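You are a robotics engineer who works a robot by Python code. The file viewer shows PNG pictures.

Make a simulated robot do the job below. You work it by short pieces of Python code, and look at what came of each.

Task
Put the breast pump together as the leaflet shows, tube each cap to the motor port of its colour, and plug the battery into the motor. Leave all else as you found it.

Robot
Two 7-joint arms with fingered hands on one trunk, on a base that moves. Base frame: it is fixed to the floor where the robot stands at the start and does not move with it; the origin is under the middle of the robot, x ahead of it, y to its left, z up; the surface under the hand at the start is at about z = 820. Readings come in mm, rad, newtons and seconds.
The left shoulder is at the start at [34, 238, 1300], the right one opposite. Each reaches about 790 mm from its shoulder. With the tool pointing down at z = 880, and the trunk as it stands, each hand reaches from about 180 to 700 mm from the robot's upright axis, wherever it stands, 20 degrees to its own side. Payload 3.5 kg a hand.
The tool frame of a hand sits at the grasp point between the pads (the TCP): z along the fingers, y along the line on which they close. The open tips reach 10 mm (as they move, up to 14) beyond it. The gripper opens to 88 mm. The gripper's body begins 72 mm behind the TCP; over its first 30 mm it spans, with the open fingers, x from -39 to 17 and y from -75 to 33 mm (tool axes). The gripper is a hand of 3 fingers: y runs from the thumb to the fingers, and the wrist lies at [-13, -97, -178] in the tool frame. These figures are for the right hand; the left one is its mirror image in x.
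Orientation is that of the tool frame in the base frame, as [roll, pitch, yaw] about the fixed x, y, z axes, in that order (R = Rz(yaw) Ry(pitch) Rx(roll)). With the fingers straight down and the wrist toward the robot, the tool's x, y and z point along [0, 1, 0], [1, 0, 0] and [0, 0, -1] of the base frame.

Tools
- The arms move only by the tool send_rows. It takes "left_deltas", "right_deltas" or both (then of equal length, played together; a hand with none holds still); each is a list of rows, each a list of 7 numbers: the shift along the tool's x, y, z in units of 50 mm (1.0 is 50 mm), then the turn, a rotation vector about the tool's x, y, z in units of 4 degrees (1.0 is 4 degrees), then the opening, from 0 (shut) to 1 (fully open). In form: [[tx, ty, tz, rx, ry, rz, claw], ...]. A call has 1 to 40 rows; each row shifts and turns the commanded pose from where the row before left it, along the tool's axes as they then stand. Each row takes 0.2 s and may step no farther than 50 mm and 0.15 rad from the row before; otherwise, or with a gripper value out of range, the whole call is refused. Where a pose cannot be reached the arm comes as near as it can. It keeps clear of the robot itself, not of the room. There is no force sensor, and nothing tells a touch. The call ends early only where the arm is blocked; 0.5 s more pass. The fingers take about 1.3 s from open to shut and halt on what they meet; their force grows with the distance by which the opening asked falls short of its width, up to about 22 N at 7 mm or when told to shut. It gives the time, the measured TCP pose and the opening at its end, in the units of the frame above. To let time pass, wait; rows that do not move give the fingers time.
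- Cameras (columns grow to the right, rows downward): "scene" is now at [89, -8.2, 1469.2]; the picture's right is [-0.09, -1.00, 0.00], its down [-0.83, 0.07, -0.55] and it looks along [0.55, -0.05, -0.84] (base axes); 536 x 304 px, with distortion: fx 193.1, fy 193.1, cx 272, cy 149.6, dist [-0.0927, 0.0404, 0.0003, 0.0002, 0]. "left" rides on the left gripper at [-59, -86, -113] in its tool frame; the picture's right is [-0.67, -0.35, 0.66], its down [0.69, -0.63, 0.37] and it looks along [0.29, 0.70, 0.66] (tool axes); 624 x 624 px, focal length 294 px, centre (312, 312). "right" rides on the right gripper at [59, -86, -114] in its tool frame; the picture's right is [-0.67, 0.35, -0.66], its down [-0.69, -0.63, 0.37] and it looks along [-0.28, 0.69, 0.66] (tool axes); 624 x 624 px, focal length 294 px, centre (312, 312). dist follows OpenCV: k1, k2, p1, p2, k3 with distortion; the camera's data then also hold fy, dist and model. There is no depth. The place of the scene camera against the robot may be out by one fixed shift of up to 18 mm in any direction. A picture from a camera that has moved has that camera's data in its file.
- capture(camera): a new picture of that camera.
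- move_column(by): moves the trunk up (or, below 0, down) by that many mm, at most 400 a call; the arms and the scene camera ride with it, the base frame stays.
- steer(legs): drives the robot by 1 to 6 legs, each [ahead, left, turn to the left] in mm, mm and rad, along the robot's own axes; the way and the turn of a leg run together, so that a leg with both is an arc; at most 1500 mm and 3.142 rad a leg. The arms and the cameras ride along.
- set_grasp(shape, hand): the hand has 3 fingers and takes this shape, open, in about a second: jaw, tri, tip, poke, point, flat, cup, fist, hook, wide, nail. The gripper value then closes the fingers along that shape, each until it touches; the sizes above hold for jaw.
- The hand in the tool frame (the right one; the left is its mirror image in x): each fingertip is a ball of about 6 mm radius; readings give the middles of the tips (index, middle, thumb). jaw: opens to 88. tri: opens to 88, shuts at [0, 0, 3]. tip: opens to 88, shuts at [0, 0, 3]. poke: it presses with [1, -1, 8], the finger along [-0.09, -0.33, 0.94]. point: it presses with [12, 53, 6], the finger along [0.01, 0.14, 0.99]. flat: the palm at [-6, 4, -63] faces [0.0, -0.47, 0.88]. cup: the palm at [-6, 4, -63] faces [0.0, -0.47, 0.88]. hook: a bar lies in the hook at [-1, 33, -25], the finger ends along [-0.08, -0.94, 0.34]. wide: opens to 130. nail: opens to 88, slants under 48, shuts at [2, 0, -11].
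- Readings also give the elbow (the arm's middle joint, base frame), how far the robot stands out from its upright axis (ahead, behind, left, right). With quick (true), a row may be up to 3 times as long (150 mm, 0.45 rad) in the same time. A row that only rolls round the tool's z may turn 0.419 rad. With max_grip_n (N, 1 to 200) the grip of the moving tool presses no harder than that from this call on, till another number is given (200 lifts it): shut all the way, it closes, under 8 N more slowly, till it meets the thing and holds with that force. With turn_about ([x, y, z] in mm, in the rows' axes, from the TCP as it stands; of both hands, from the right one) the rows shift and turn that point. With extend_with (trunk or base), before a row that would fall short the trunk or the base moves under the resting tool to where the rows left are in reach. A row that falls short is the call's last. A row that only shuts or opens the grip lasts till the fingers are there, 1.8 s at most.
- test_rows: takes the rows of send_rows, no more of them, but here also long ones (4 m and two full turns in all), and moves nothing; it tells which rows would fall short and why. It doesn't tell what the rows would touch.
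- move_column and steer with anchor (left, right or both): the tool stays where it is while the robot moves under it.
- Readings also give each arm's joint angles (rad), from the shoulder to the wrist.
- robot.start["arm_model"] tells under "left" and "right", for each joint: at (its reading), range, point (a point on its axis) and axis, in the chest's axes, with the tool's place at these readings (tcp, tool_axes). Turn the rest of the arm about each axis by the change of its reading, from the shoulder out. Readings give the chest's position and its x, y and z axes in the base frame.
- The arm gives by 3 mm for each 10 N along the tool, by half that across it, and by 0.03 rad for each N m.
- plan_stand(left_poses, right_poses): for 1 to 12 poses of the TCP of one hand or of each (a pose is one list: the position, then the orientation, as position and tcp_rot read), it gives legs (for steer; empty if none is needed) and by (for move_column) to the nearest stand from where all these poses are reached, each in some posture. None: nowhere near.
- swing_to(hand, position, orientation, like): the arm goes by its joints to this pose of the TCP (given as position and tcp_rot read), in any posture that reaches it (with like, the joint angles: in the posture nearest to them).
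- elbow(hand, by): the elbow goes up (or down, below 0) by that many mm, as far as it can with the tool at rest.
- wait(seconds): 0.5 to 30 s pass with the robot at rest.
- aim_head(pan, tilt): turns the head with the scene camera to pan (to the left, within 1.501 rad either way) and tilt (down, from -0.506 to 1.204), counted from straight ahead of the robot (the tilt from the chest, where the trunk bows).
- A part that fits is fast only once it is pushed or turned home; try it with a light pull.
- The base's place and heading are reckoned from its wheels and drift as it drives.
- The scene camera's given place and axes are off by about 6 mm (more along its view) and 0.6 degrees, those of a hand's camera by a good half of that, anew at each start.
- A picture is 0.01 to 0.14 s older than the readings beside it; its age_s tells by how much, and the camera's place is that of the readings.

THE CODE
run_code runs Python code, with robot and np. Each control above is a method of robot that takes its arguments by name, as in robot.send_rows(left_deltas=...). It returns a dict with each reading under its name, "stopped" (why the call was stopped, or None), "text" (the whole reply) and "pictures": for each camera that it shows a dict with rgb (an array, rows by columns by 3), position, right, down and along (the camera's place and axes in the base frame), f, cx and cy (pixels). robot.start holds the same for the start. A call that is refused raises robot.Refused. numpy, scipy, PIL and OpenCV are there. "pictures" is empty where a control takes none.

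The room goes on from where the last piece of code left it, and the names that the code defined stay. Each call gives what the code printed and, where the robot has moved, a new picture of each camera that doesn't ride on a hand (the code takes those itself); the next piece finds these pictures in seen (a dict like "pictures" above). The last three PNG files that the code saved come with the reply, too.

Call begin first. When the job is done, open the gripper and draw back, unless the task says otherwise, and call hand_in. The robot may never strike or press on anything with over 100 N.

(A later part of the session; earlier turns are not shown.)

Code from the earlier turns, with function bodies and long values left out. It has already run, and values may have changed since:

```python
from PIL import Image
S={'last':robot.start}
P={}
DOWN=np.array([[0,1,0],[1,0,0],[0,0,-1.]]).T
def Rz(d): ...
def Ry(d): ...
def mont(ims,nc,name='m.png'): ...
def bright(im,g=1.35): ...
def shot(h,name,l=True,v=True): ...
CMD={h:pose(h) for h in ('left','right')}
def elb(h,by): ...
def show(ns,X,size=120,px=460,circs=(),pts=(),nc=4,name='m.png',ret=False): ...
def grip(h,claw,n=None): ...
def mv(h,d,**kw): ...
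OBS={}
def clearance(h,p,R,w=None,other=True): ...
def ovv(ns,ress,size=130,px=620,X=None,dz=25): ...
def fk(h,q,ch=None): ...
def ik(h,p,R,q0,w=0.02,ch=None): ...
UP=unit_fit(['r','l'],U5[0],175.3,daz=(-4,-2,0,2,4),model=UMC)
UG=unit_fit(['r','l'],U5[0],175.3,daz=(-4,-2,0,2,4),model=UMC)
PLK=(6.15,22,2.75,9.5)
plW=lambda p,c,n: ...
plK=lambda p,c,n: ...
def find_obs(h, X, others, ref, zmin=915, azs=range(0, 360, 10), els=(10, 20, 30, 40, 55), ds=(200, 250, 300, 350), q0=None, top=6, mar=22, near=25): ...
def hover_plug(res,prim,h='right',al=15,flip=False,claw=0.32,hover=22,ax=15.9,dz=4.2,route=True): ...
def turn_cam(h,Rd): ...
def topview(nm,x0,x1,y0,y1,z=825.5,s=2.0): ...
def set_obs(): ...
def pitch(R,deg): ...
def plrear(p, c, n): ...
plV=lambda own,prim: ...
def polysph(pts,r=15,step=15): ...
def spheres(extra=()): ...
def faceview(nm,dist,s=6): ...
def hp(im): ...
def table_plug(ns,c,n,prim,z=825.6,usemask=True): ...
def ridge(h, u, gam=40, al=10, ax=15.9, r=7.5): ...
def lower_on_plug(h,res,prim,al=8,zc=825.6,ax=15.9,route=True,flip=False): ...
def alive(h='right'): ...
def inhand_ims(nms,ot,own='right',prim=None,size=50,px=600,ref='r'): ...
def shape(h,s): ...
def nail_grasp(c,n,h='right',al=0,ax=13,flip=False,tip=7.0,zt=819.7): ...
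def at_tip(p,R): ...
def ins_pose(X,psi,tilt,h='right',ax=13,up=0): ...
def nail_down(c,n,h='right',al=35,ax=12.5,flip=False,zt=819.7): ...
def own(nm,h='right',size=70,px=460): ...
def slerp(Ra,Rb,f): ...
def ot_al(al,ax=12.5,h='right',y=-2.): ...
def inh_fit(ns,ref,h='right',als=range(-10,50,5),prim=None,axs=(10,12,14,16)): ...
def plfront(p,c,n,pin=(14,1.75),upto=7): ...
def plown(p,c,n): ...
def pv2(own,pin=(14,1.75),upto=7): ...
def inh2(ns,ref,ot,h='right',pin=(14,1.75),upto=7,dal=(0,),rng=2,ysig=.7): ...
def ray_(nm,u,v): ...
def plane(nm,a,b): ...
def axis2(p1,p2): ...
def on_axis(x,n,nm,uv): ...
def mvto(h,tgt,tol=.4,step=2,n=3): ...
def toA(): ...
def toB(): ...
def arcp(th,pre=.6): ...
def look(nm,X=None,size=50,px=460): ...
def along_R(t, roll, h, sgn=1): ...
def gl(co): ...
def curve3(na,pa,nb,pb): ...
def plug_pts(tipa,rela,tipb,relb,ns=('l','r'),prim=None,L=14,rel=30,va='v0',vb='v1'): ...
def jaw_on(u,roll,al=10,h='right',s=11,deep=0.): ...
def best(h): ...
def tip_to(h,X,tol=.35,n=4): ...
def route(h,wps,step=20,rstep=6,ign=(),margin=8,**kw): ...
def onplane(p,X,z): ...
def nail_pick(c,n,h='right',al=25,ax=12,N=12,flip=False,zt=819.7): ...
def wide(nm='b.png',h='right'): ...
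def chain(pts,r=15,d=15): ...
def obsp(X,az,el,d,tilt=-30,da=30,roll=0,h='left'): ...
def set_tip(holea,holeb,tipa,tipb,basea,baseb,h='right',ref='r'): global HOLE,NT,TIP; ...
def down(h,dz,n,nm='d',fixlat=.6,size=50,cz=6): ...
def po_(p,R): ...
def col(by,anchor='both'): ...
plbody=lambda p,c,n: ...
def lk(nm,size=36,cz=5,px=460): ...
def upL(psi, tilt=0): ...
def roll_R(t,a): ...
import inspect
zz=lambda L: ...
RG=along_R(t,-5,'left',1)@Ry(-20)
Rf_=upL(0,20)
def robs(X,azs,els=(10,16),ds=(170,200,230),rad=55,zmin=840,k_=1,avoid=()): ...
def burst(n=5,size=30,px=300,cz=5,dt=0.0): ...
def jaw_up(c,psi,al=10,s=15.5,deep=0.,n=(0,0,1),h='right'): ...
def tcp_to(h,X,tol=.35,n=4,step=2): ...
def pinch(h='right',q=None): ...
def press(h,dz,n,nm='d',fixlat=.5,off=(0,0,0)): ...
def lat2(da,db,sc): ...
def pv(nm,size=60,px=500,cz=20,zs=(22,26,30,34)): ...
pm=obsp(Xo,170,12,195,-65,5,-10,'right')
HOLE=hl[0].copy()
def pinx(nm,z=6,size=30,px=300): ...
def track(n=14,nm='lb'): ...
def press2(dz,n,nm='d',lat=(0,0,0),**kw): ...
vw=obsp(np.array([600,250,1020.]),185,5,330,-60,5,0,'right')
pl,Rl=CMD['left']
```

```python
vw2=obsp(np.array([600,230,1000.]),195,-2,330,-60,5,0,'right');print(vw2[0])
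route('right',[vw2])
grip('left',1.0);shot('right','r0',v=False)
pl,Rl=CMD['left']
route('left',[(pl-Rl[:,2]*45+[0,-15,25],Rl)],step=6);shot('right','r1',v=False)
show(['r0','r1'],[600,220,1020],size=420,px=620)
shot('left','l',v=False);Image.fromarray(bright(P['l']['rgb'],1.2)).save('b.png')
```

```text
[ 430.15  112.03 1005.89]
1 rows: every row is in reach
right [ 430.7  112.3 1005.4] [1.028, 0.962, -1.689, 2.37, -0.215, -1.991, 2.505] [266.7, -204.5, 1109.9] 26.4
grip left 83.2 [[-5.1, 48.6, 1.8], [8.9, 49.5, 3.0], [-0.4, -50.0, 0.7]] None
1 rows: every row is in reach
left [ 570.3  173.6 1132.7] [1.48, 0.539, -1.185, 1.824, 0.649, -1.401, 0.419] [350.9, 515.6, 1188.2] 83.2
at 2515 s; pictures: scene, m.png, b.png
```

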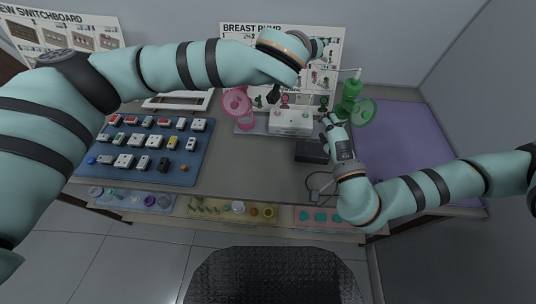

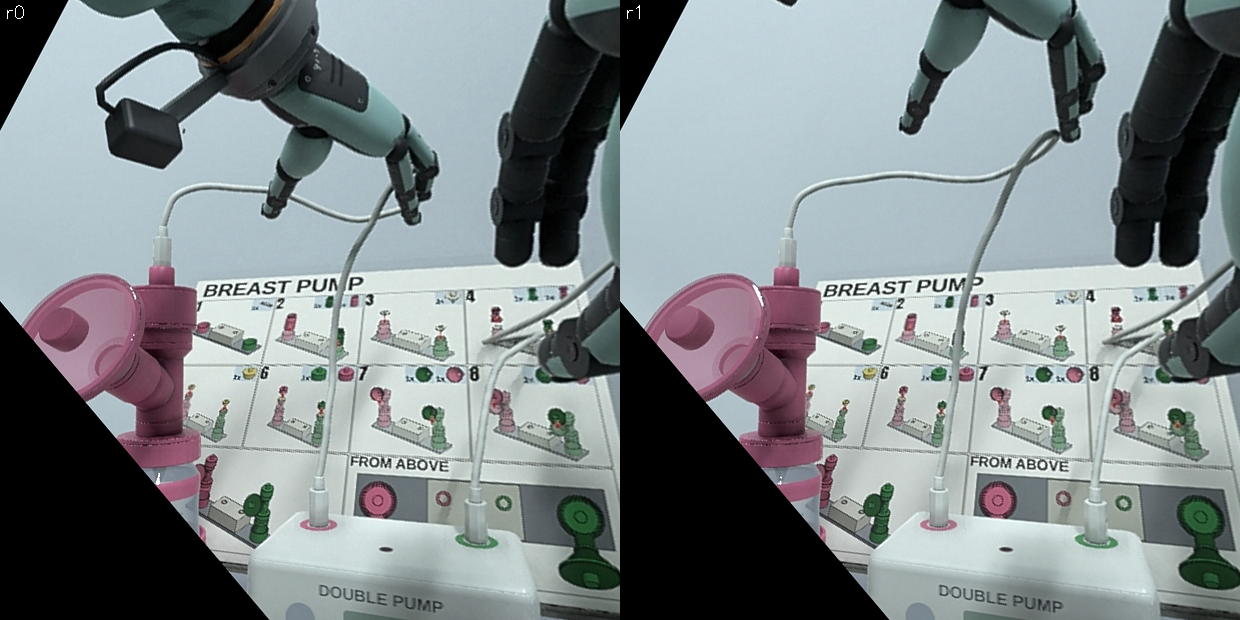

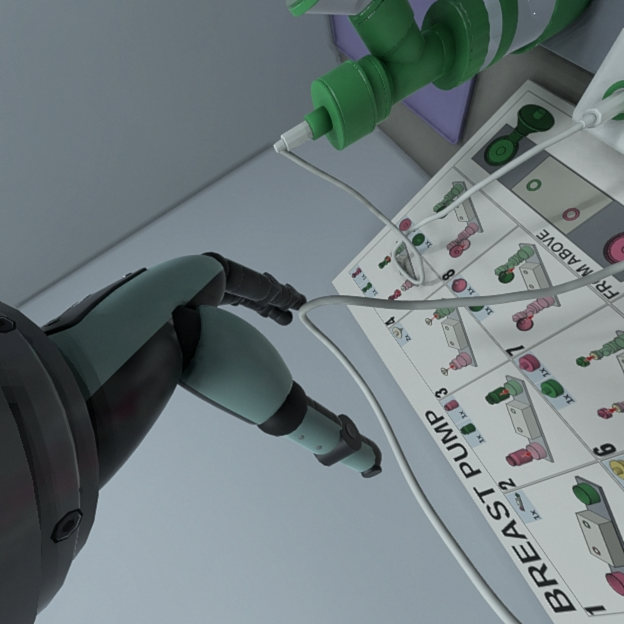

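```python
pl,Rl=CMD['left']
route('left',[(pl+[-25,-10,45],Rl),(pl+[-70,60,70],Rl)],step=8);robot.wait(seconds=2);shot('right','r1',v=False)
shot('left','l',v=False)
show(['r1','l'],[600,200,1020],size=420,px=620)
```

```text
2 rows: every row is in reach
left [ 501.1  235.6 1201.8] [1.531, 0.766, -1.051, 2.199, 0.948, -1.662, 0.515] [334.1, 571.4, 1232.8] 83.2
at 2526 s; pictures: scene, m.png
```

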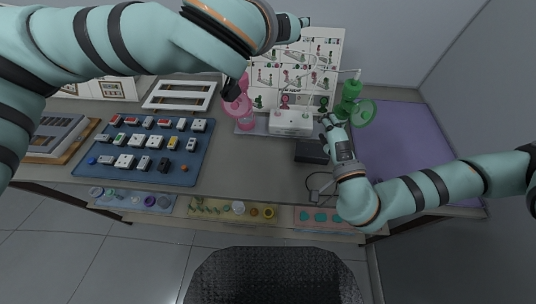

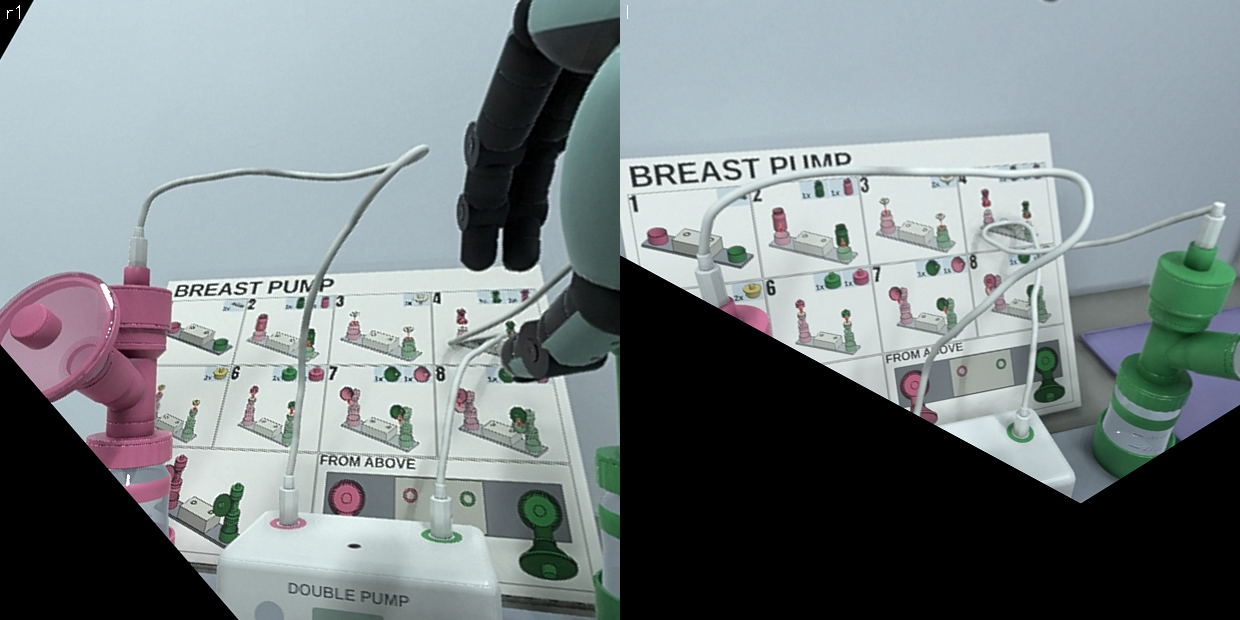

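```python
pa2=[(291,470),(297,400),(305,320),(325,262),(360,208),(400,165),(426,149),(380,170),(320,177),(250,172),(180,180),(148,205)]
pb2=[(297,412),(305,370),(330,328),(380,290),(430,257),(462,225),(470,195),(455,176),(400,172),(300,170),(220,172),(150,178),(105,198),(88,235)]
cvp=curve3('v0',pa2,'v1',pb2)
print(UG,UP)
```

```text
[1903.3  479.7  630.9] 0.3 509
[595.  207.4 959.9] 0.07 26
[ 576.4  199.1 1010.6] 0.16 68
[ 558.7  183.7 1043.5] 0.14 103
[ 543.8  161.7 1070.5] 0.19 144
[ 582.8  138.2 1110.3] 0.02 305
[ 552.1  124.5 1105.7] 0.37 239
[ 534.6  150.3 1088. ] 0.01 176
[ 521.8  181.4 1081. ] 0.06 136
[ 595.2  241.7 1117.8] 0.03 390
[ 485.4  242.6 1069.1] 0.09 41
[ 594.9  318.  1097.9] 0.06 509
(array([ 570.03,    8.72, 1019.13]), array([[-0.99, -0.11, -0.  ],
       [ 0.11, -0.99, -0.  ],
       [-0.  , -0.  ,  1.  ]]), [(array([ 570.03,    8.72, 1019.13]), array([-0., -0.,  1.]), <function fit6v.<locals>.<lambda> at 0x7fe305d1f380>), (array([523.39,  13.79, 984.72]), array([-0.9 ,  0.1 ,  0.42]), [('s', -18, -2, 16.2, 6)]), (array([494.62,  16.9 , 998.13]), array([-0.9 ,  0.1 ,  0.42]), <function fit6v.<locals>.<lambda> at 0x7fe305d1c720>)], 0.42610375960705) (array([ 596.89,  327.62, 1018.94]), array([[-1.  , -0.08, -0.  ],
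       [ 0.08, -1.  , -0.  ],
       [-0.  , -0.  ,  1.  ]]), [(array([ 596.89,  327.62, 1018.94]), array([-0., -0.,  1.]), <function fit6v.<locals>.<lambda> at 0x7fe305ec5120>), (array([550.15, 331.26, 984.48]), array([-0.91,  0.07,  0.42]), [('s', -18, -2, 16.2, 6)]), (array([521.28, 333.49, 997.87]), array([-0.91,  0.07,  0.42]), <function fit6v.<locals>.<lambda> at 0x7fe305ec6c00>)], 0.40121413681440804)
at 2526 s; pictures: none, as the robot has not moved
```

```python
OBS['tp']=chain([(600,214,911),(595,207,960),(576,199,1010),(559,184,1043),(544,162,1070),(535,150,1088),(552,124,1106),(583,138,1110),(595,242,1118),(595,318,1098)],r=6,d=10)
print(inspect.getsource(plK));print(PLK)
# left back to a neutral observer pose
pl,Rl=CMD['left'];Rn0=Rz(-35)@Ry(-35)@DOWN
q=np.array(S['last']['left_joint angles'])
wl=[(np.array([460,300,1160.]),slerp(Rl,Rn0,.35)),(np.array([420,350,1080.]),slerp(Rl,Rn0,.7)),(np.array([400,360,980.]),Rn0)]
for w in wl:
    q,e=ik('left',*w,q);print(np.round(q,2),round(e,2),{k:round(v) for k,v in clearance('left',*w,w=10).items() if v<60})
route('left',wl,claw=0.1)
r1=(np.array([380,30,900.]),Rz(10)@Ry(-10)@DOWN)
route('right',[(np.array([400,80,960.]),slerp(CMD['right'][1],r1[1],.5)),r1])
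shot('right','k1');shot('left','kl')
Image.fromarray(np.hstack([bright(P[n]['rgb'],1.4) for n in ('kl','k1')])).save('b.png')
```

```text
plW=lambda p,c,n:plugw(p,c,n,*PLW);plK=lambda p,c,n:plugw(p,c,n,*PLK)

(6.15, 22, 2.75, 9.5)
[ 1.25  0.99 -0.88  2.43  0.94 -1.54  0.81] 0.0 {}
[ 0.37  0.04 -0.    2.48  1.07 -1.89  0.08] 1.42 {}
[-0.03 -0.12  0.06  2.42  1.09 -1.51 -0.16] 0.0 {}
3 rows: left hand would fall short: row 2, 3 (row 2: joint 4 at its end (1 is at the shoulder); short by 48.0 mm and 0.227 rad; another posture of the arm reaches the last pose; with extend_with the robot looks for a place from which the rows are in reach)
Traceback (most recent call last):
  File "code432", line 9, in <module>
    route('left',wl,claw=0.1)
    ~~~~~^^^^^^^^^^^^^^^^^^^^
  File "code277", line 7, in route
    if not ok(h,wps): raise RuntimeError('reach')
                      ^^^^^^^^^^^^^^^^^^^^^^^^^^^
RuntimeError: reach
at 2526 s; pictures: scene
```

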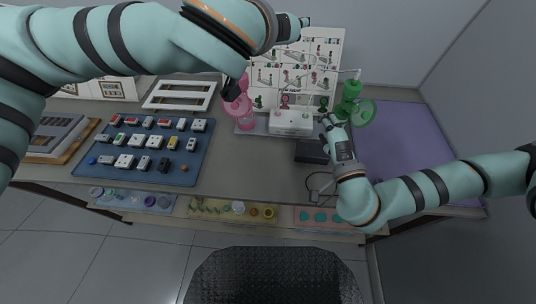

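```python
Rn0=Rz(-30)@Ry(-25)@DOWN
wl=[(np.array([475,235,1150.]),upL(5,20)),(np.array([455,255,1060.]),slerp(RG,Rf_,.85)),(np.array([440,280,1000.]),slerp(RG,Rf_,.6)),(np.array([425,290,930.]),Rn0)]
route('left',wl[:1],claw=0.1,ign=('tp',))
route('right',[(np.array([400,70,960.]),slerp(CMD['right'][1],r1[1],.5)),r1]) if False else None
r1=(np.array([380,30,900.]),Rz(10)@Ry(-10)@DOWN)
route('right',[(np.array([400,80,960.]),slerp(CMD['right'][1],r1[1],.5)),r1])
route('left',wl[1:],claw=0.1)
shot('right','k1');shot('left','kl')
Image.fromarray(np.hstack([bright(P[n]['rgb'],1.4) for n in ('kl','k1')])).save('b.png')
```

```text
1 rows: every row is in reach
left [ 468.6  234.7 1148. ] [1.368, 0.836, -1.098, 2.342, 0.742, -1.447, 0.408] [317.9, 604.7, 1192.5] 15.3
2 rows: every row is in reach
right [379.3  28.8 901.4] [1.545, 1.203, -2.159, 2.447, 0.365, -1.33, 2.443] [268.6, -221.2, 1246.9] 26.4
4 rows: every row is in reach
left [421.5 290.  929.1] [0.529, 0.773, -0.892, 2.286, 0.386, -1.204, 1.241] [180.7, 649.6, 1002.0] 8.4
loc 108 dt [-1.41 -1.32 -0.08] dr [-0.08  0.    0.04] rms 0.029
loc 44 dt [0.07 0.1  0.01] dr [0.03 0.01 0.01] rms 0.047
at 2535 s; pictures: scene, b.png
```

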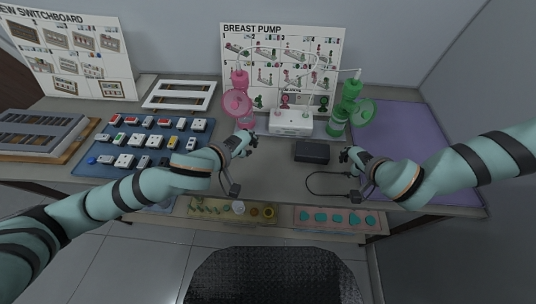

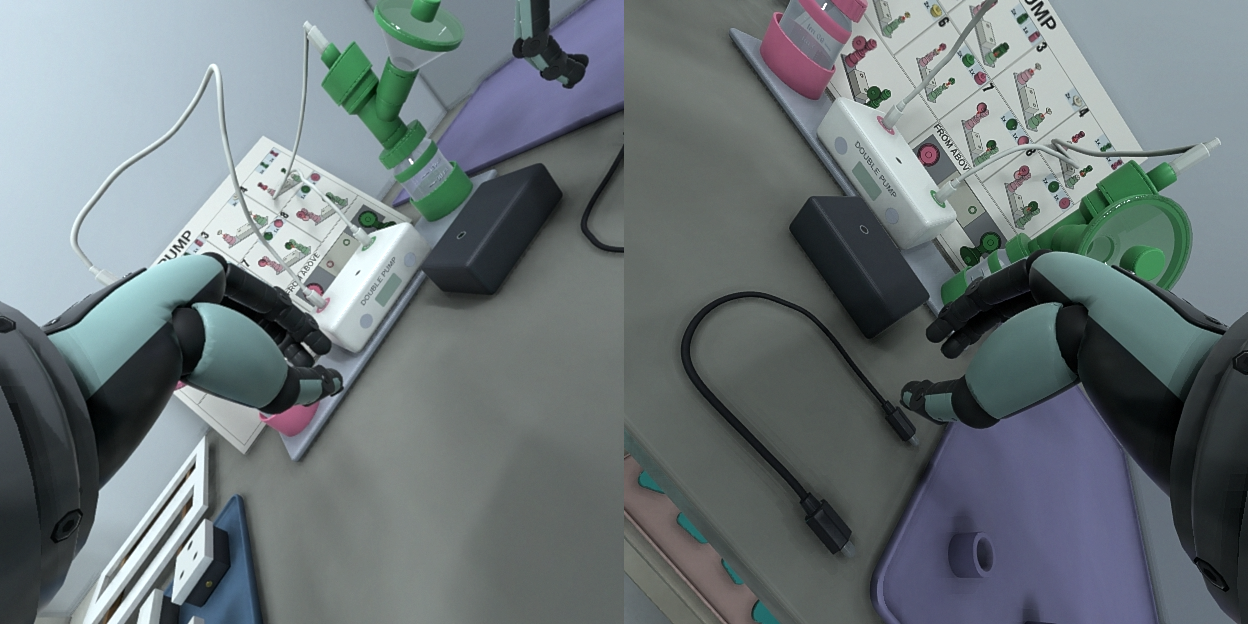

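```python
elb('right',-150);elb('right',-100)
shape('right','nail');grip('right',0.27)
shot('right','k1',v=False)
p,R=CMD['right'];route('right',[(np.array([350,5,880.]),Rz(0)@Ry(-5)@DOWN)]);shot('right','k2')
uB=table_plug(['k1','k2'],[324,-13],[0,1],plK,z=825.9);uA=table_plug(['k1'],[398.5,-18],[0,1],plK,z=825.9)
ovv(['k1','k2'],[uB],size=70,px=620,dz=0) if False else None
pts=[u[0]+u[1]*s for u in (uA,uB) for s in (-9.5,0,22,30)]
show(['k1','k2'],uB[0]+uB[1]*12,size=70,px=620,pts=pts)
```

```text
elbow [164.0, -268.8, 1102.3] None
elbow [95.4, -233.7, 1003.7] None
nail 85.9 [[1.0, 48.9, 1.7], [-8.7, -3.1, -37.1], [-0.6, -48.8, 1.8]] None
grip right 24.3 [[2.1, 17.7, -10.2], [-8.7, -3.2, -37.9], [1.6, -18.2, -12.0]] None
1 rows: every row is in reach
right [352.6   4.6 881. ] [0.082, 0.864, -0.513, 2.459, 0.665, -1.696, 1.47] [68.6, -229.5, 993.3] 24.3
loc 43 dt [ 0.18  0.09 -0.13] dr [ 0.01 -0.01  0.  ] rms 0.028
plug [323.3 -12.2 825.7] [ 0.08  1.   -0.  ] [0.4 0.4 0.3 0.4]
plug [398.5 -15.4 825.9] [-0.12  0.99  0.  ] [0.03 0.05 0.05 0.03]
at 2543 s; pictures: scene, m.png
```

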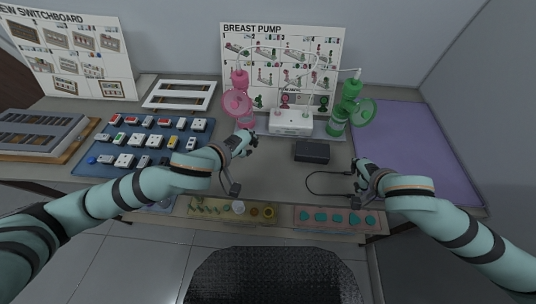

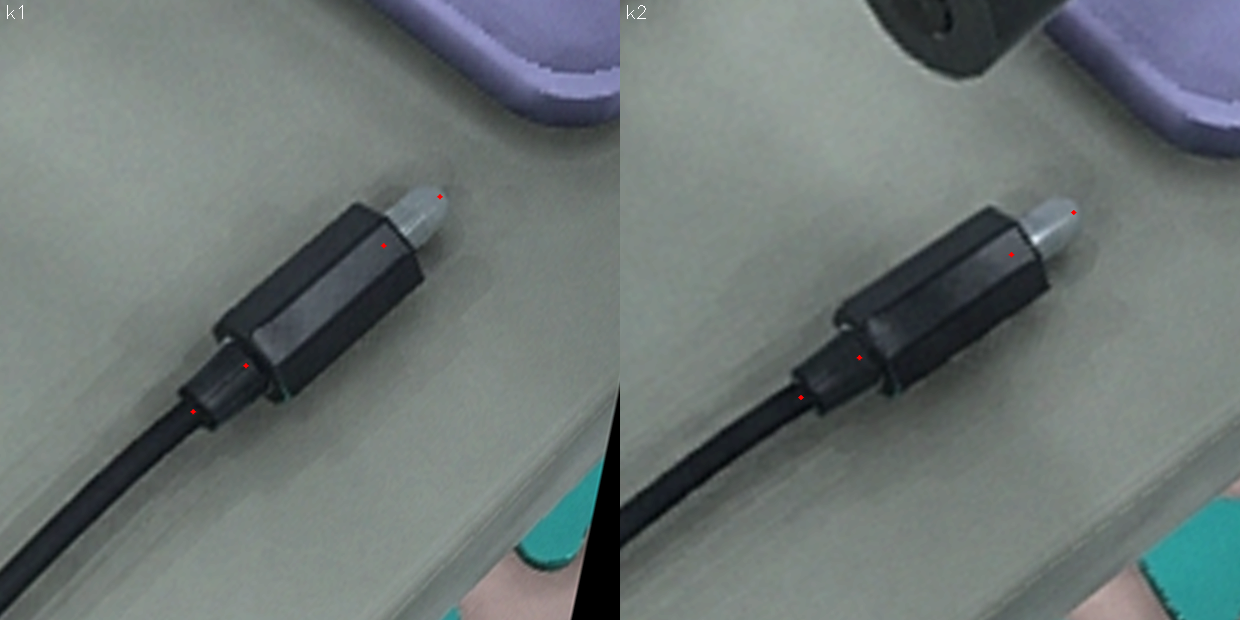

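```python
col(70)
p,R=nail_grasp(uB[0],uB[1],'right',al=20,ax=11.5)
print(p,ik('right',p,R,S['last']['right_joint angles']))
route('right',[(p+[0,0,35],R)],ign=('table',))
nail_pick(uB[0],uB[1],'right',al=20,ax=11.5,N=12)
shot('right','r',v=False);mont([own('r','right',90,620)],1)
```

```text
None [-20.4, 229.0, 1272.2] [-349.0, 106.0] [0.9994, 0.0086, -0.0338]
left [-3.37  0.19 -1.7 ]
right [ 1.22  0.43 -1.  ]
elbows [152.6, 643.5, 1061.1] [48.4, -221.0, 1054.4] [0.443, 0.724, -0.99, 2.063, 0.157, -0.951, 1.232] [0.035, 0.826, -0.649, 2.229, 0.429, -1.417, 1.403]
[323.79  -5.7  816.81] (array([ 0.03,  0.6 , -0.78,  2.03,  0.24, -1.75,  1.43]), np.float64(1.7274099781739665e-05))
1 rows: every row is in reach
right [324.3  -5.4 853. ] [0.038, 0.614, -0.744, 2.147, 0.346, -1.895, 1.44] [48.7, -168.8, 1017.0] 24.3
[ 1.  -0.4  1.3] lag -0.1
[ 0.8 -0.2  0.5] lag 0.1
[-0.2 -0.3 -0.5] lag 0.1
[-0.1 -0.3 -0.7] lag 0.9
[-0.2 -0.6 -0.6] lag 2.0
grip right 10.5 [[2.8, 9.0, -11.8], [-6.8, -3.6, -44.7], [2.4, -11.1, -12.6]] None
[[3.1, 8.7, -11.4], [-7.3, -1.9, -48.8], [1.6, -11.9, -11.5]] 9.0
at 2555 s; pictures: scene, m.png
```

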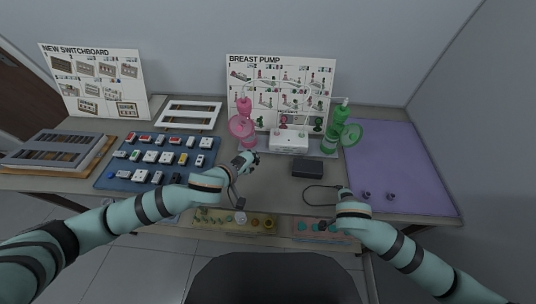

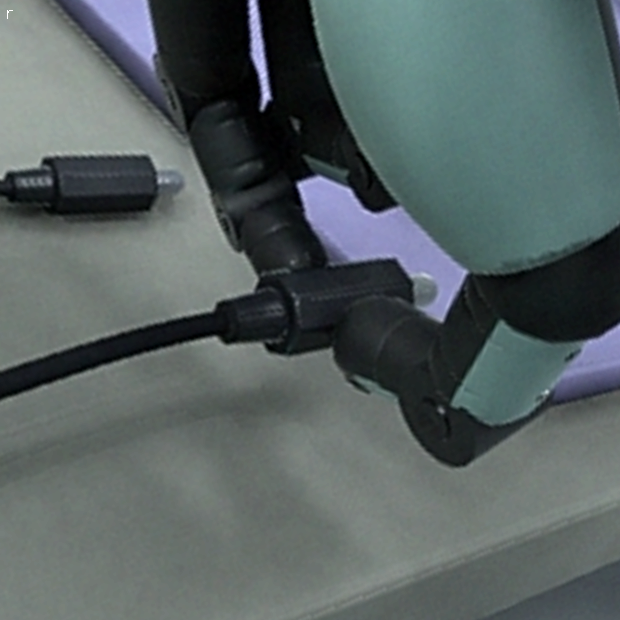

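```python
p,R=CMD['right']
route('right',[(np.array([350,20,885.]),R),(np.array([370,90,900.]),R)],step=10);alive()
lo=obsp(np.array([380,190,850.]),110,30,230,-20,30,0,'left');print(lo[0])
shot('right','r',v=False);shot('left','l',v=False)
Image.fromarray(np.hstack([bright(P[n]['rgb'],1.4) for n in ('l','r')])).save('b.png')
```

```text
2 rows: every row is in reach
right [369.   90.4 901.7] [0.216, 0.253, -0.726, 2.037, 0.396, -2.218, 1.431] [99.8, -65.5, 987.6] 7.9
[440.51 346.06 886.85]
at 2559 s; pictures: scene, b.png
```

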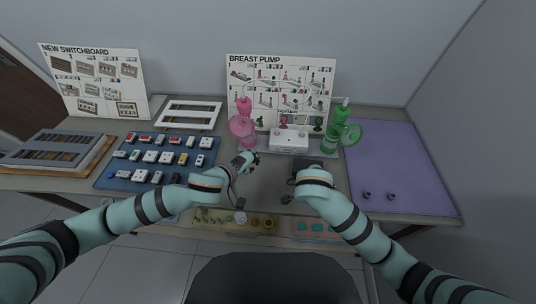

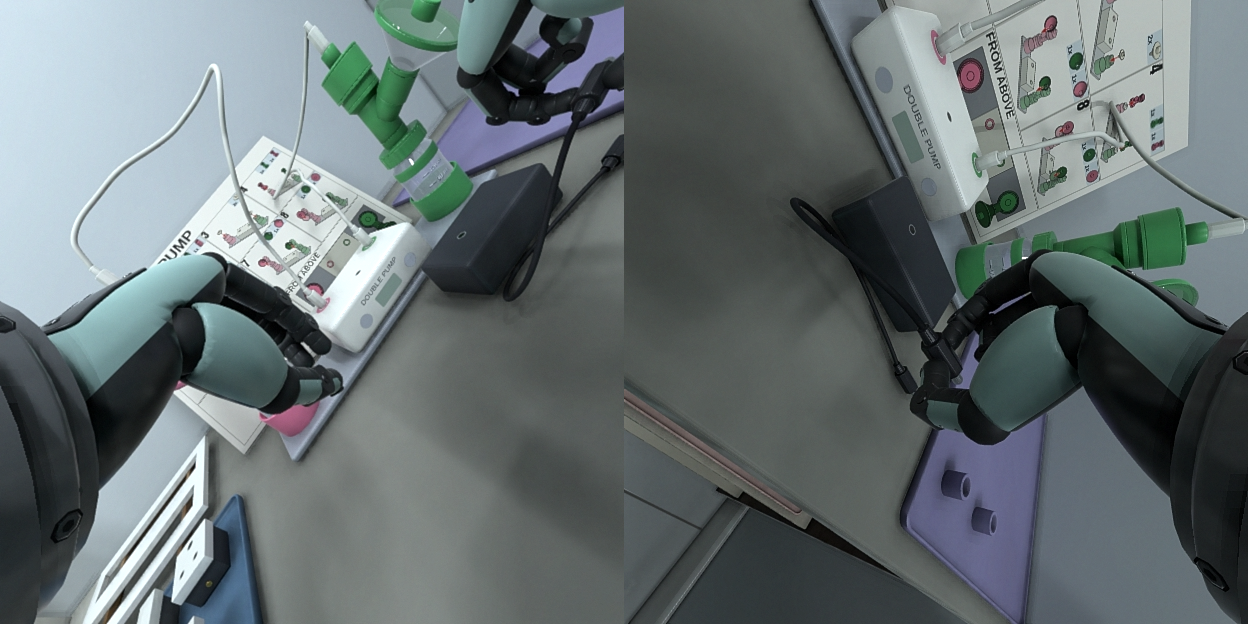

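```python
route('left',[(np.array([420,370,915.]),Rz(-35)@Ry(-15)@DOWN)])
p,R=CMD['right']
route('right',[(np.array([360,140,910.]),R),(np.array([365,175,920.]),R)],step=10);alive()
shot('right','r',v=False);shot('left','l',v=False)
Image.fromarray(np.hstack([bright(P[n]['rgb'],1.4) for n in ('l','r')])).save('b.png');print(P['l']['position'],P['r']['position'])
```

```text
1 rows: every row is in reach
left [419.4 368.7 914.9] [0.559, 1.012, -1.066, 2.056, 0.459, -0.754, 1.07] [161.6, 699.0, 1131.2] 8.4
2 rows: every row is in reach
right [363.7 172.4 921.9] [0.265, -0.007, -0.789, 1.909, 0.307, -2.354, 1.484] [107.8, 17.3, 985.0] 8.5
[ 290.13  385.55 1001.29] [ 282.65  274.07 1005.02]
at 2565 s; pictures: scene, b.png
```

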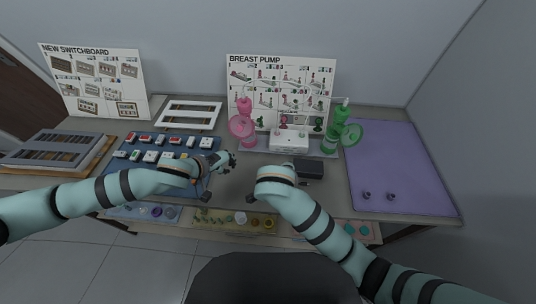

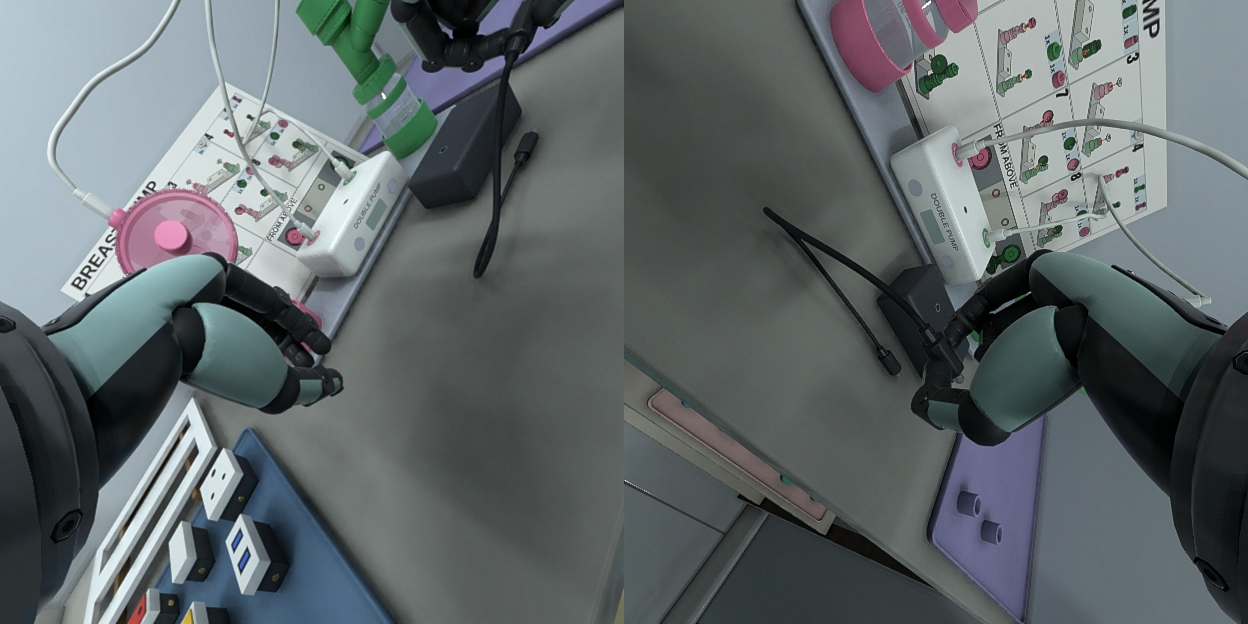

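```python
Xk=np.array([390,240,865.])
for args in [(95,15,210,-30,30,0),(90,20,220,-20,40,0),(100,15,220,-30,10,0),(100,12,200,-45,10,0),(100,12,200,-45,10,-30)]:
    w=obsp(Xk,*args,'left');q,e=ik('left',*w,S['last']['left_joint angles']);print(args,np.round(w[0]),np.round(q,2),round(e,2),{k:round(v) for k,v in clearance('left',*w,w=10).items() if v<60})
```

```text
(95, 15, 210, -30, 30, 0) [495. 369. 863.] [ 0.74  0.86 -1.3   1.38  0.09  0.28  0.8 ] 0.0 {'p': 26, 'blue': 32, 'table': 26}
(90, 20, 220, -20, 40, 0) [511. 394. 862.] [ 0.93  0.91 -1.52  1.4   0.23  0.11  0.96] 0.0 {'p': 29, 'blue': 30, 'table': 27}
(100, 15, 220, -30, 10, 0) [453. 347. 866.] [ 0.84  0.88 -1.46  1.4  -0.07  0.5   0.8 ] 0.0 {'p': 40, 'blue': 36, 'table': 29}
(100, 12, 200, -45, 10, 0) [459. 321. 886.] [ 0.69  0.78 -1.25  1.29 -0.08  0.73  0.59] 0.0 {'p': 33, 'blue': 22, 'table': 47}
(100, 12, 200, -45, 10, -30) [482. 360. 857.] [ 0.55  0.76 -1.11  1.27  0.17  0.5   0.82] 0.0 {'p': 50, 'blue': -5, 'table': 19}
at 2565 s; pictures: none, as the robot has not moved
```

```python
p,R=CMD['left']
route('left',[(p+np.array([30,15,15]),Rz(-12)@R)]);shot('left','l1',v=False)
route('left',[(p+np.array([-40,-20,-35]),Rz(0)@R)]);shot('left','l2',v=False)
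print(P['l1']['position'],P['l2']['position'])
show(['l1','l2','r'],[390,215,865.],size=200,px=620)
```

```text
1 rows: every row is in reach
left [449.5 383.8 929.5] [0.845, 1.127, -1.314, 1.915, 0.7, -0.368, 0.735] [198.5, 705.1, 1197.9] 8.4
1 rows: every row is in reach
left [379.6 348.9 881.2] [0.394, 0.913, -1.042, 2.075, 0.3, -0.801, 1.08] [128.8, 682.1, 1091.6] 8.4
[ 325.96  428.19 1015.85] [249.32 367.02 967.56]
at 2568 s; pictures: scene, m.png
```

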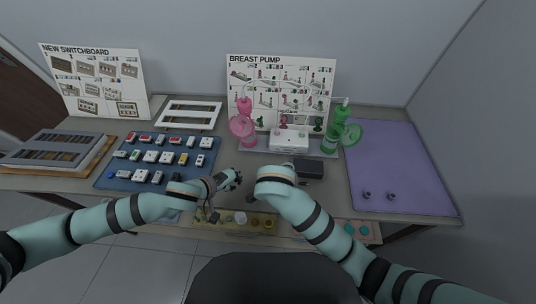

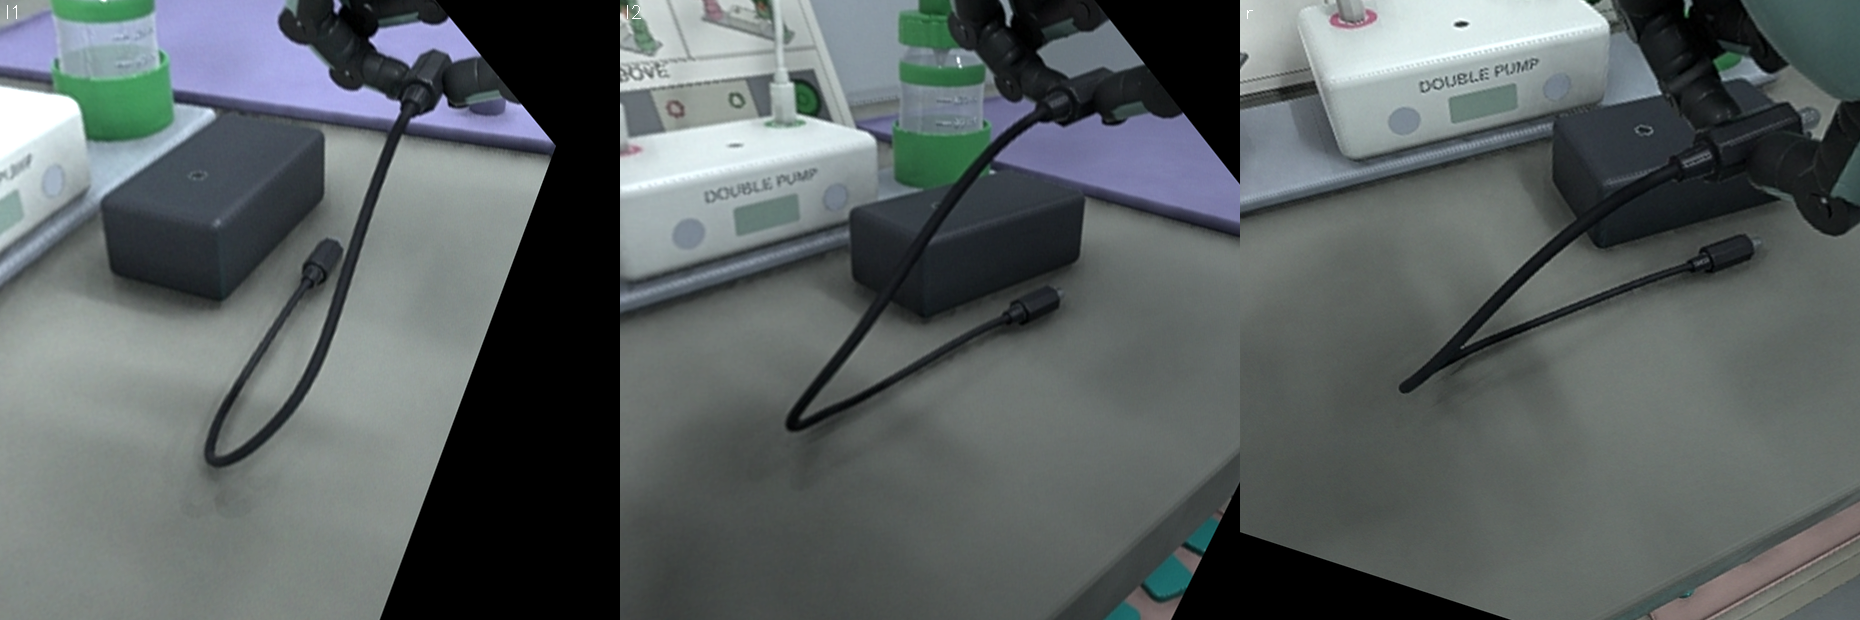

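```python
p1=[(407,112),(385,160),(365,220),(347,280),(328,335),(305,385),(278,420),(245,452),(218,462)]
p2=[(1040-620,113),(1005-620,140),(965-620,183),(925-620,235),(885-620,295),(845-620,352),(815-620,392),(796-620,418),(793-620,427)]
cvk=curve3('v0',p1,'v1',p2)
print()
p3=[(1680-1240,168),(1630-1240,190),(1580-1240,225),(1530-1240,272),(1480-1240,322),(1445-1240,358),(1404-1240,388)]
cvk2=curve3('v0',p1,'v2',p3)
print()
cvk3=curve3('v0',[(209,445),(222,410),(245,375),(275,330),(305,287)],'v1',[(173,427),(200,415),(240,397),(300,362),(350,332),(388,317)])
print(30+np.cumsum(np.linalg.norm(np.diff(cvk,axis=0),axis=1)))
```

```text
[365.9 196.6 927.2] 0.01 3
[368.3 213.2 919. ] 0.09 52
[369.7 229.5 908.1] 0.11 96
[371.  243.2 896.6] 0.01 135
[373.2 253.7 885.1] 0.03 169
[377.1 262.  873.6] 0.05 201
[383.9 265.5 862.4] 0.08 232
[393.7 266.7 848.7] 0.01 274
[405.1 261.1 836.2] 0.01 315

[366.2 194.5 926.5] 0.02 2
[367.8 216.  920.2] 0.03 69
[369.4 230.9 908.7] 0.04 117
[370.8 244.  897.1] 0.05 156
[373.1 254.2 885.6] 0.05 196
[376.2 265.2 876.3] 0.02 234
[384.  266.4 863.7] 0.68 239
[394.8 265.6 848.4] 0.95 239
[404.6 262.1 837.4] 0.02 233

[414.9 245.8 826.8] 0.03 30
[420.1 222.4 820.8] 0.07 75
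[418.3 203.6 822.8] 0.03 103
[415.1 178.4 826.7] 0.01 140
[412.8 145.8 827.1] 0.03 191
[ 48.69  68.4   86.32 102.05 116.8  130.27 147.23 164.96]
at 2568 s; pictures: none, as the robot has not moved
```

```python
Xg_=np.array([375.,259.,879.5]);t=np.array([0.24,0.58,-0.78]);t/=np.linalg.norm(t)
inw=np.array([45,-15,-58.]);inw-=t*(inw@t);inw/=np.linalg.norm(inw)
for al in (0,15):
  for roll in (0,20,40,60):
    R=along_R(t,roll,'left',1)@Ry(-al)
    c=clearance('left',Xg_,R,w=26);q,e=ik('left',Xg_,R,[0,.5,-.4,2.2,0,-.6,1.4]);q2,e2=ik('left',Xg_,R,S['last']['left_joint angles'])
    print(al,roll,np.round(R.T@inw,2),{k:round(v) for k,v in c.items() if v<60},np.round(q,2),round(e,2),np.round(fk('left',q)[2][3]),np.round(q2,2))
```

```text
0 0 [0.   0.81 0.58] {'table': 42, 'other': 23} [ 0.21  0.46 -0.57  1.67  1.47 -0.89  0.44] 0.0 [  97.  586. 1006.] [ 0.39  0.66 -0.88  1.68  1.51 -0.55  0.48]
0 20 [0.   0.57 0.82] {'table': 45, 'other': 14} [ 0.24  0.66 -0.92  1.78  0.22 -0.2   1.43] 0.0 [  96.  633. 1032.] [ 0.21  0.63 -0.88  1.78  0.41 -0.21  1.22]
0 40 [0.   0.25 0.97] {'table': 41, 'other': 32} [-0.13  0.29 -0.59  1.73 -0.17 -0.01  1.23] 0.0 [-15. 540. 981.] [-0.14  0.28 -0.59  1.73  0.13 -0.01  0.93]
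0 60 [ 0.  -0.1  1. ] {'table': 0} [-0.32 -0.08 -0.39  1.56 -0.26  0.43  0.75] 0.0 [-61. 433. 983.] [-0.27  0.02 -0.49  1.56  0.14  0.44  0.44]
15 0 [0.15 0.81 0.56] {'blue': 25, 'table': 41, 'other': 55} [ 0.12  0.18 -0.24  1.49  1.75 -1.22  0.22] 0.0 [ 70. 517. 980.] [ 0.78  0.78 -1.53  1.51  0.32  0.39  1.69]
15 20 [0.21 0.57 0.8 ] {'blue': 41, 'table': 39, 'other': 45} [ 0.26  0.64 -0.96  1.6   0.    0.23  1.6 ] 0.0 [ 103.  628. 1031.] [ 0.32  0.68 -1.05  1.6   0.39  0.25  1.26]
15 40 [0.25 0.25 0.94] {'table': 3, 'other': 57} [-0.05  0.34 -0.64  1.54 -0.14  0.38  1.24] 0.0 [ 13. 555. 984.] [ 0.02  0.42 -0.76  1.55  0.27  0.4   0.9 ]
15 60 [ 0.26 -0.1   0.96] {'table': -39} [-0.17  0.05 -0.47  1.36 -0.21  0.76  0.82] 0.0 [-21. 473. 974.] [-0.09  0.19 -0.65  1.36  0.18  0.8   0.54]
at 2568 s; pictures: none, as the robot has not moved
```

```python
p,R=CMD['right']
route('right',[(np.array([392,200,905.]),Rz(25)@R)],step=6,rstep=3);alive()
shot('left','l2',v=False)
p,R=CMD['left']
route('left',[(np.array([440,400,925.]),Rz(-8)@R)]);shot('left','l1',v=False);shot('right','r',v=False)
show(['l1','l2','r'],[385,240,860.],size=200,px=620)
```

```text
1 rows: every row is in reach
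right [391.5 198.4 905.8] [0.457, 0.23, -0.939, 1.902, 0.478, -1.993, 1.241] [170.5, -42.3, 1008.2] 8.2
1 rows: every row is in reach
left [441.9 398.  926. ] [0.74, 1.145, -1.218, 1.958, 0.649, -0.445, 0.805] [178.8, 713.9, 1185.4] 8.4
at 2571 s; pictures: scene, m.png
```

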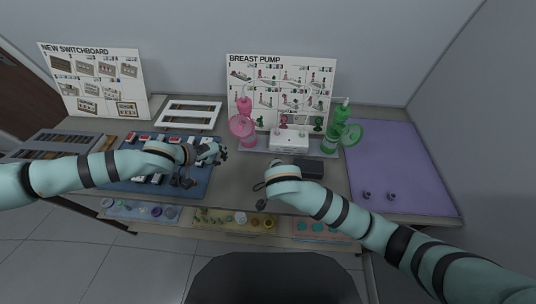

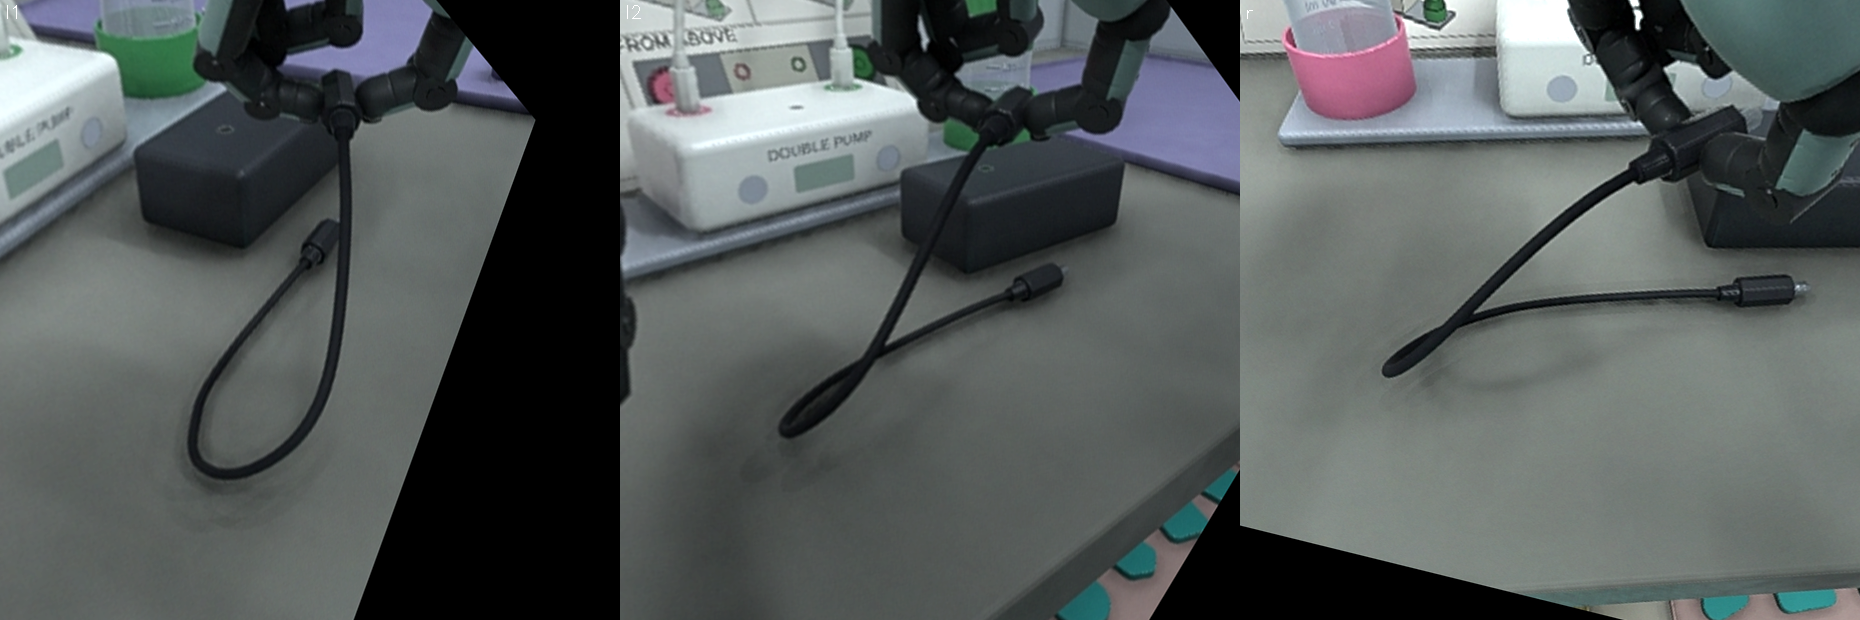

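```python
p1=[(343,140),(346,190),(345,245),(340,300),(333,350),(323,398),(300,438),(268,464),(228,474),(197,458)]
p2=[(985-620,140),(960-620,180),(935-620,230),(912-620,280),(890-620,325),(868-620,365),(845-620,395),(815-620,420),(790-620,433),(783-620,430)]
cvk=curve3('v0',p1,'v1',p2);print()
p3=[(1637-1240,175),(1600-1240,197),(1560-1240,226),(1520-1240,263),(1480-1240,302),(1450-1240,332),(1420-1240,358),(1392-1240,373),(1385-1240,371)]
cvk2=curve3('v0',p1,'v2',p3)
s_=30+np.r_[0,np.cumsum(np.linalg.norm(np.diff(cvk,axis=0),axis=1))];print(s_)
cv_=(cvk+cvk2)/2
at=lambda s:np.array([np.interp(s,s_,cv_[:,i]) for i in range(3)])
Xg_=at(108);t=at(120)-at(96);t/=np.linalg.norm(t);print(Xg_,t)
inw=cv_[-1]-Xg_;inw-=t*(inw@t);inw/=np.linalg.norm(inw)
for al in (0,12):
  for roll in (10,25,40,55):
    R=along_R(t,roll,'left',1)@Ry(-al)
    c=clearance('left',Xg_,R,w=26);q,e=ik('left',Xg_,R,[0,.5,-.4,2.2,0,-.6,1.4])
    print(al,roll,np.round(R.T@inw,2),{k:round(v) for k,v in c.items() if v<60},np.round(q,2),round(e,2),np.round(fk('left',q)[2][3]))
```

```text
[380.8 222.1 911.8] 0.07 2
[374.2 239.2 904.8] 0.04 43
[369.9 252.8 895.2] 0.01 83
[367.6 263.8 884.3] 0.06 125
[366.2 273.4 874.4] 0.0 167
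[365.6 283.2 865.4] 0.02 214
[369.2 291.5 856.8] 0.01 262
[377.  296.  848.3] 0.02 303
[392.1 291.4 833.9] 0.2 319
[413.1 273.3 814.3] 0.01 293

[381.3 220.5 911. ] 0.02 8
[374.5 238.3 904.3] 0.0 77
[370.3 251.4 894.3] 0.01 127
[367.9 262.7 883.6] 0.04 169
[366.4 272.7 873.7] 0.01 212
[365.6 283.1 865.2] 0.01 256
[369.9 290.2 855.4] 0.19 279
[378.6 292.5 844. ] 0.02 276
[394.3 287.5 828.6] 0.02 241
[409.6 278.9 821.1] 0.07 206
[ 30.    49.68  66.84  82.51  96.38 109.72 122.21 134.6  155.96 189.91]
[365.71 281.85 866.43] [ 0.11  0.71 -0.7 ]
0 10 [0.   0.69 0.73] {'table': 32, 'other': 20} [ 0.11  0.62 -0.79  1.9   0.34 -0.53  1.38] 0.0 [  61.  626. 1016.]
0 25 [0.   0.48 0.88] {'table': 30, 'other': 22} [-0.14  0.37 -0.62  1.88 -0.11 -0.37  1.35] 0.0 [-17. 562. 985.]
0 40 [0.   0.23 0.97] {'table': 27, 'other': 37} [-0.37  0.01 -0.42  1.77 -0.37 -0.    1.03] 0.0 [-78. 458. 984.]
0 55 [ 0.   -0.03  1.  ] {'table': 0, 'other': 59} [-0.12  0.29 -0.86  1.63 -1.57 -0.89  2.97] 0.24 [-14. 535. 978.]
12 10 [0.15 0.69 0.71] {'table': 31, 'other': 46} [ 0.16  0.68 -0.88  1.79  0.24 -0.17  1.49] 0.0 [  73.  641. 1029.]
12 25 [0.18 0.48 0.86] {'table': 30, 'other': 46} [-0.11  0.42 -0.63  1.76 -0.07 -0.05  1.33] 0.0 [ -8. 576. 989.]
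12 40 [0.2  0.23 0.95] {'table': 8, 'other': 56} [-0.28  0.13 -0.45  1.66 -0.22  0.25  1.01] 0.0 [-57. 494. 979.]
12 55 [ 0.21 -0.03  0.98] {'table': -28} [-0.33 -0.07 -0.36  1.48 -0.24  0.63  0.64] 0.0 [-64. 436. 982.]
at 2571 s; pictures: none, as the robot has not moved
```

```python
RG=along_R(t,15,'left',1)@Ry(-3)
route('left',[(np.array([390,350,915.]),slerp(CMD['left'][1],RG,.5))],claw=0.3)
elb('left',-100)
route('left',[(Xg_-RG[:,2]*28,RG)],claw=0.3)
shot('left','l',v=False);print('tcpv' in P['l'],P['l']['best'][0]-CMD['left'][0])
show(['l'],Xg_,size=130,px=620,pts=list(cv_[:9])+[Xg_])
```

```text
1 rows: every row is in reach
left [388.9 348.2 916.9] [0.307, 0.96, -0.874, 2.056, 0.466, -0.517, 1.154] [106.2, 697.9, 1096.7] 24.7
elbow [27.9, 604.8, 1003.0] None
1 rows: every row is in reach
left [359.9 302.7 885.7] [-0.211, 0.25, -0.346, 1.96, 0.906, -0.696, 0.482] [-33.4, 531.9, 981.8] 24.7
True [-1.52 -0.57  0.83]
at 2575 s; pictures: scene, m.png
```

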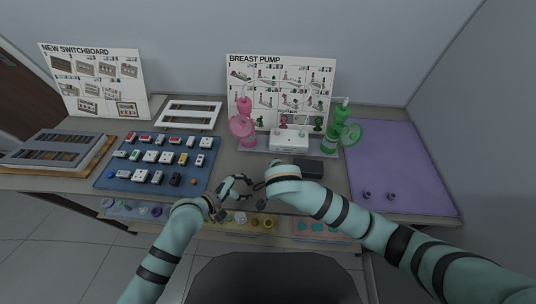

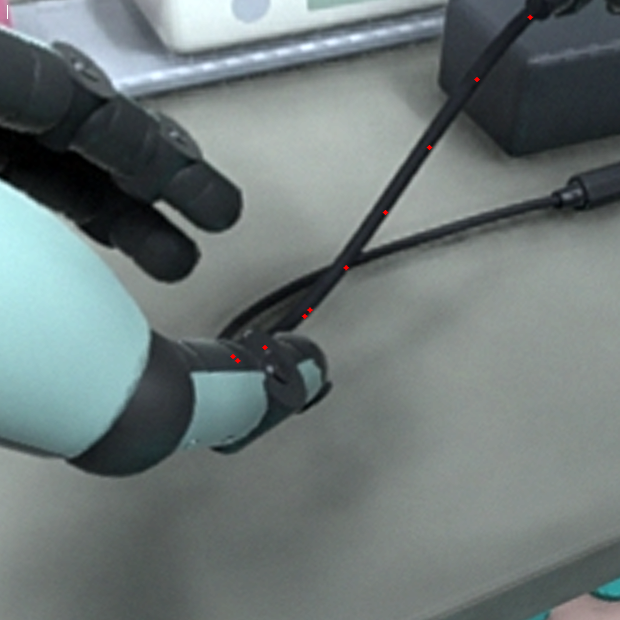

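```python
tg_=Xg_+[0,0,.7]-RG[:,2]*0.5
mv('left',tg_-P['l']['best'][0],step=8,q=True);tcp_to('left',tg_,tol=.6,n=2)
shot('left','l',v=False);shot('right','r',v=False)
grip('left',0,7)
shot('left','l2',v=False);shot('right','r2',v=False)
show(['l','l2','r','r2'],Xg_,size=110,px=460)
```

```text
tcp err [-0.03  0.78  0.53] True
grip left 0.1 [[-5.5, 1.8, 3.0], [9.1, 2.7, 4.3], [1.3, -5.4, 4.1]] None
at 2580 s; pictures: scene, m.png
```

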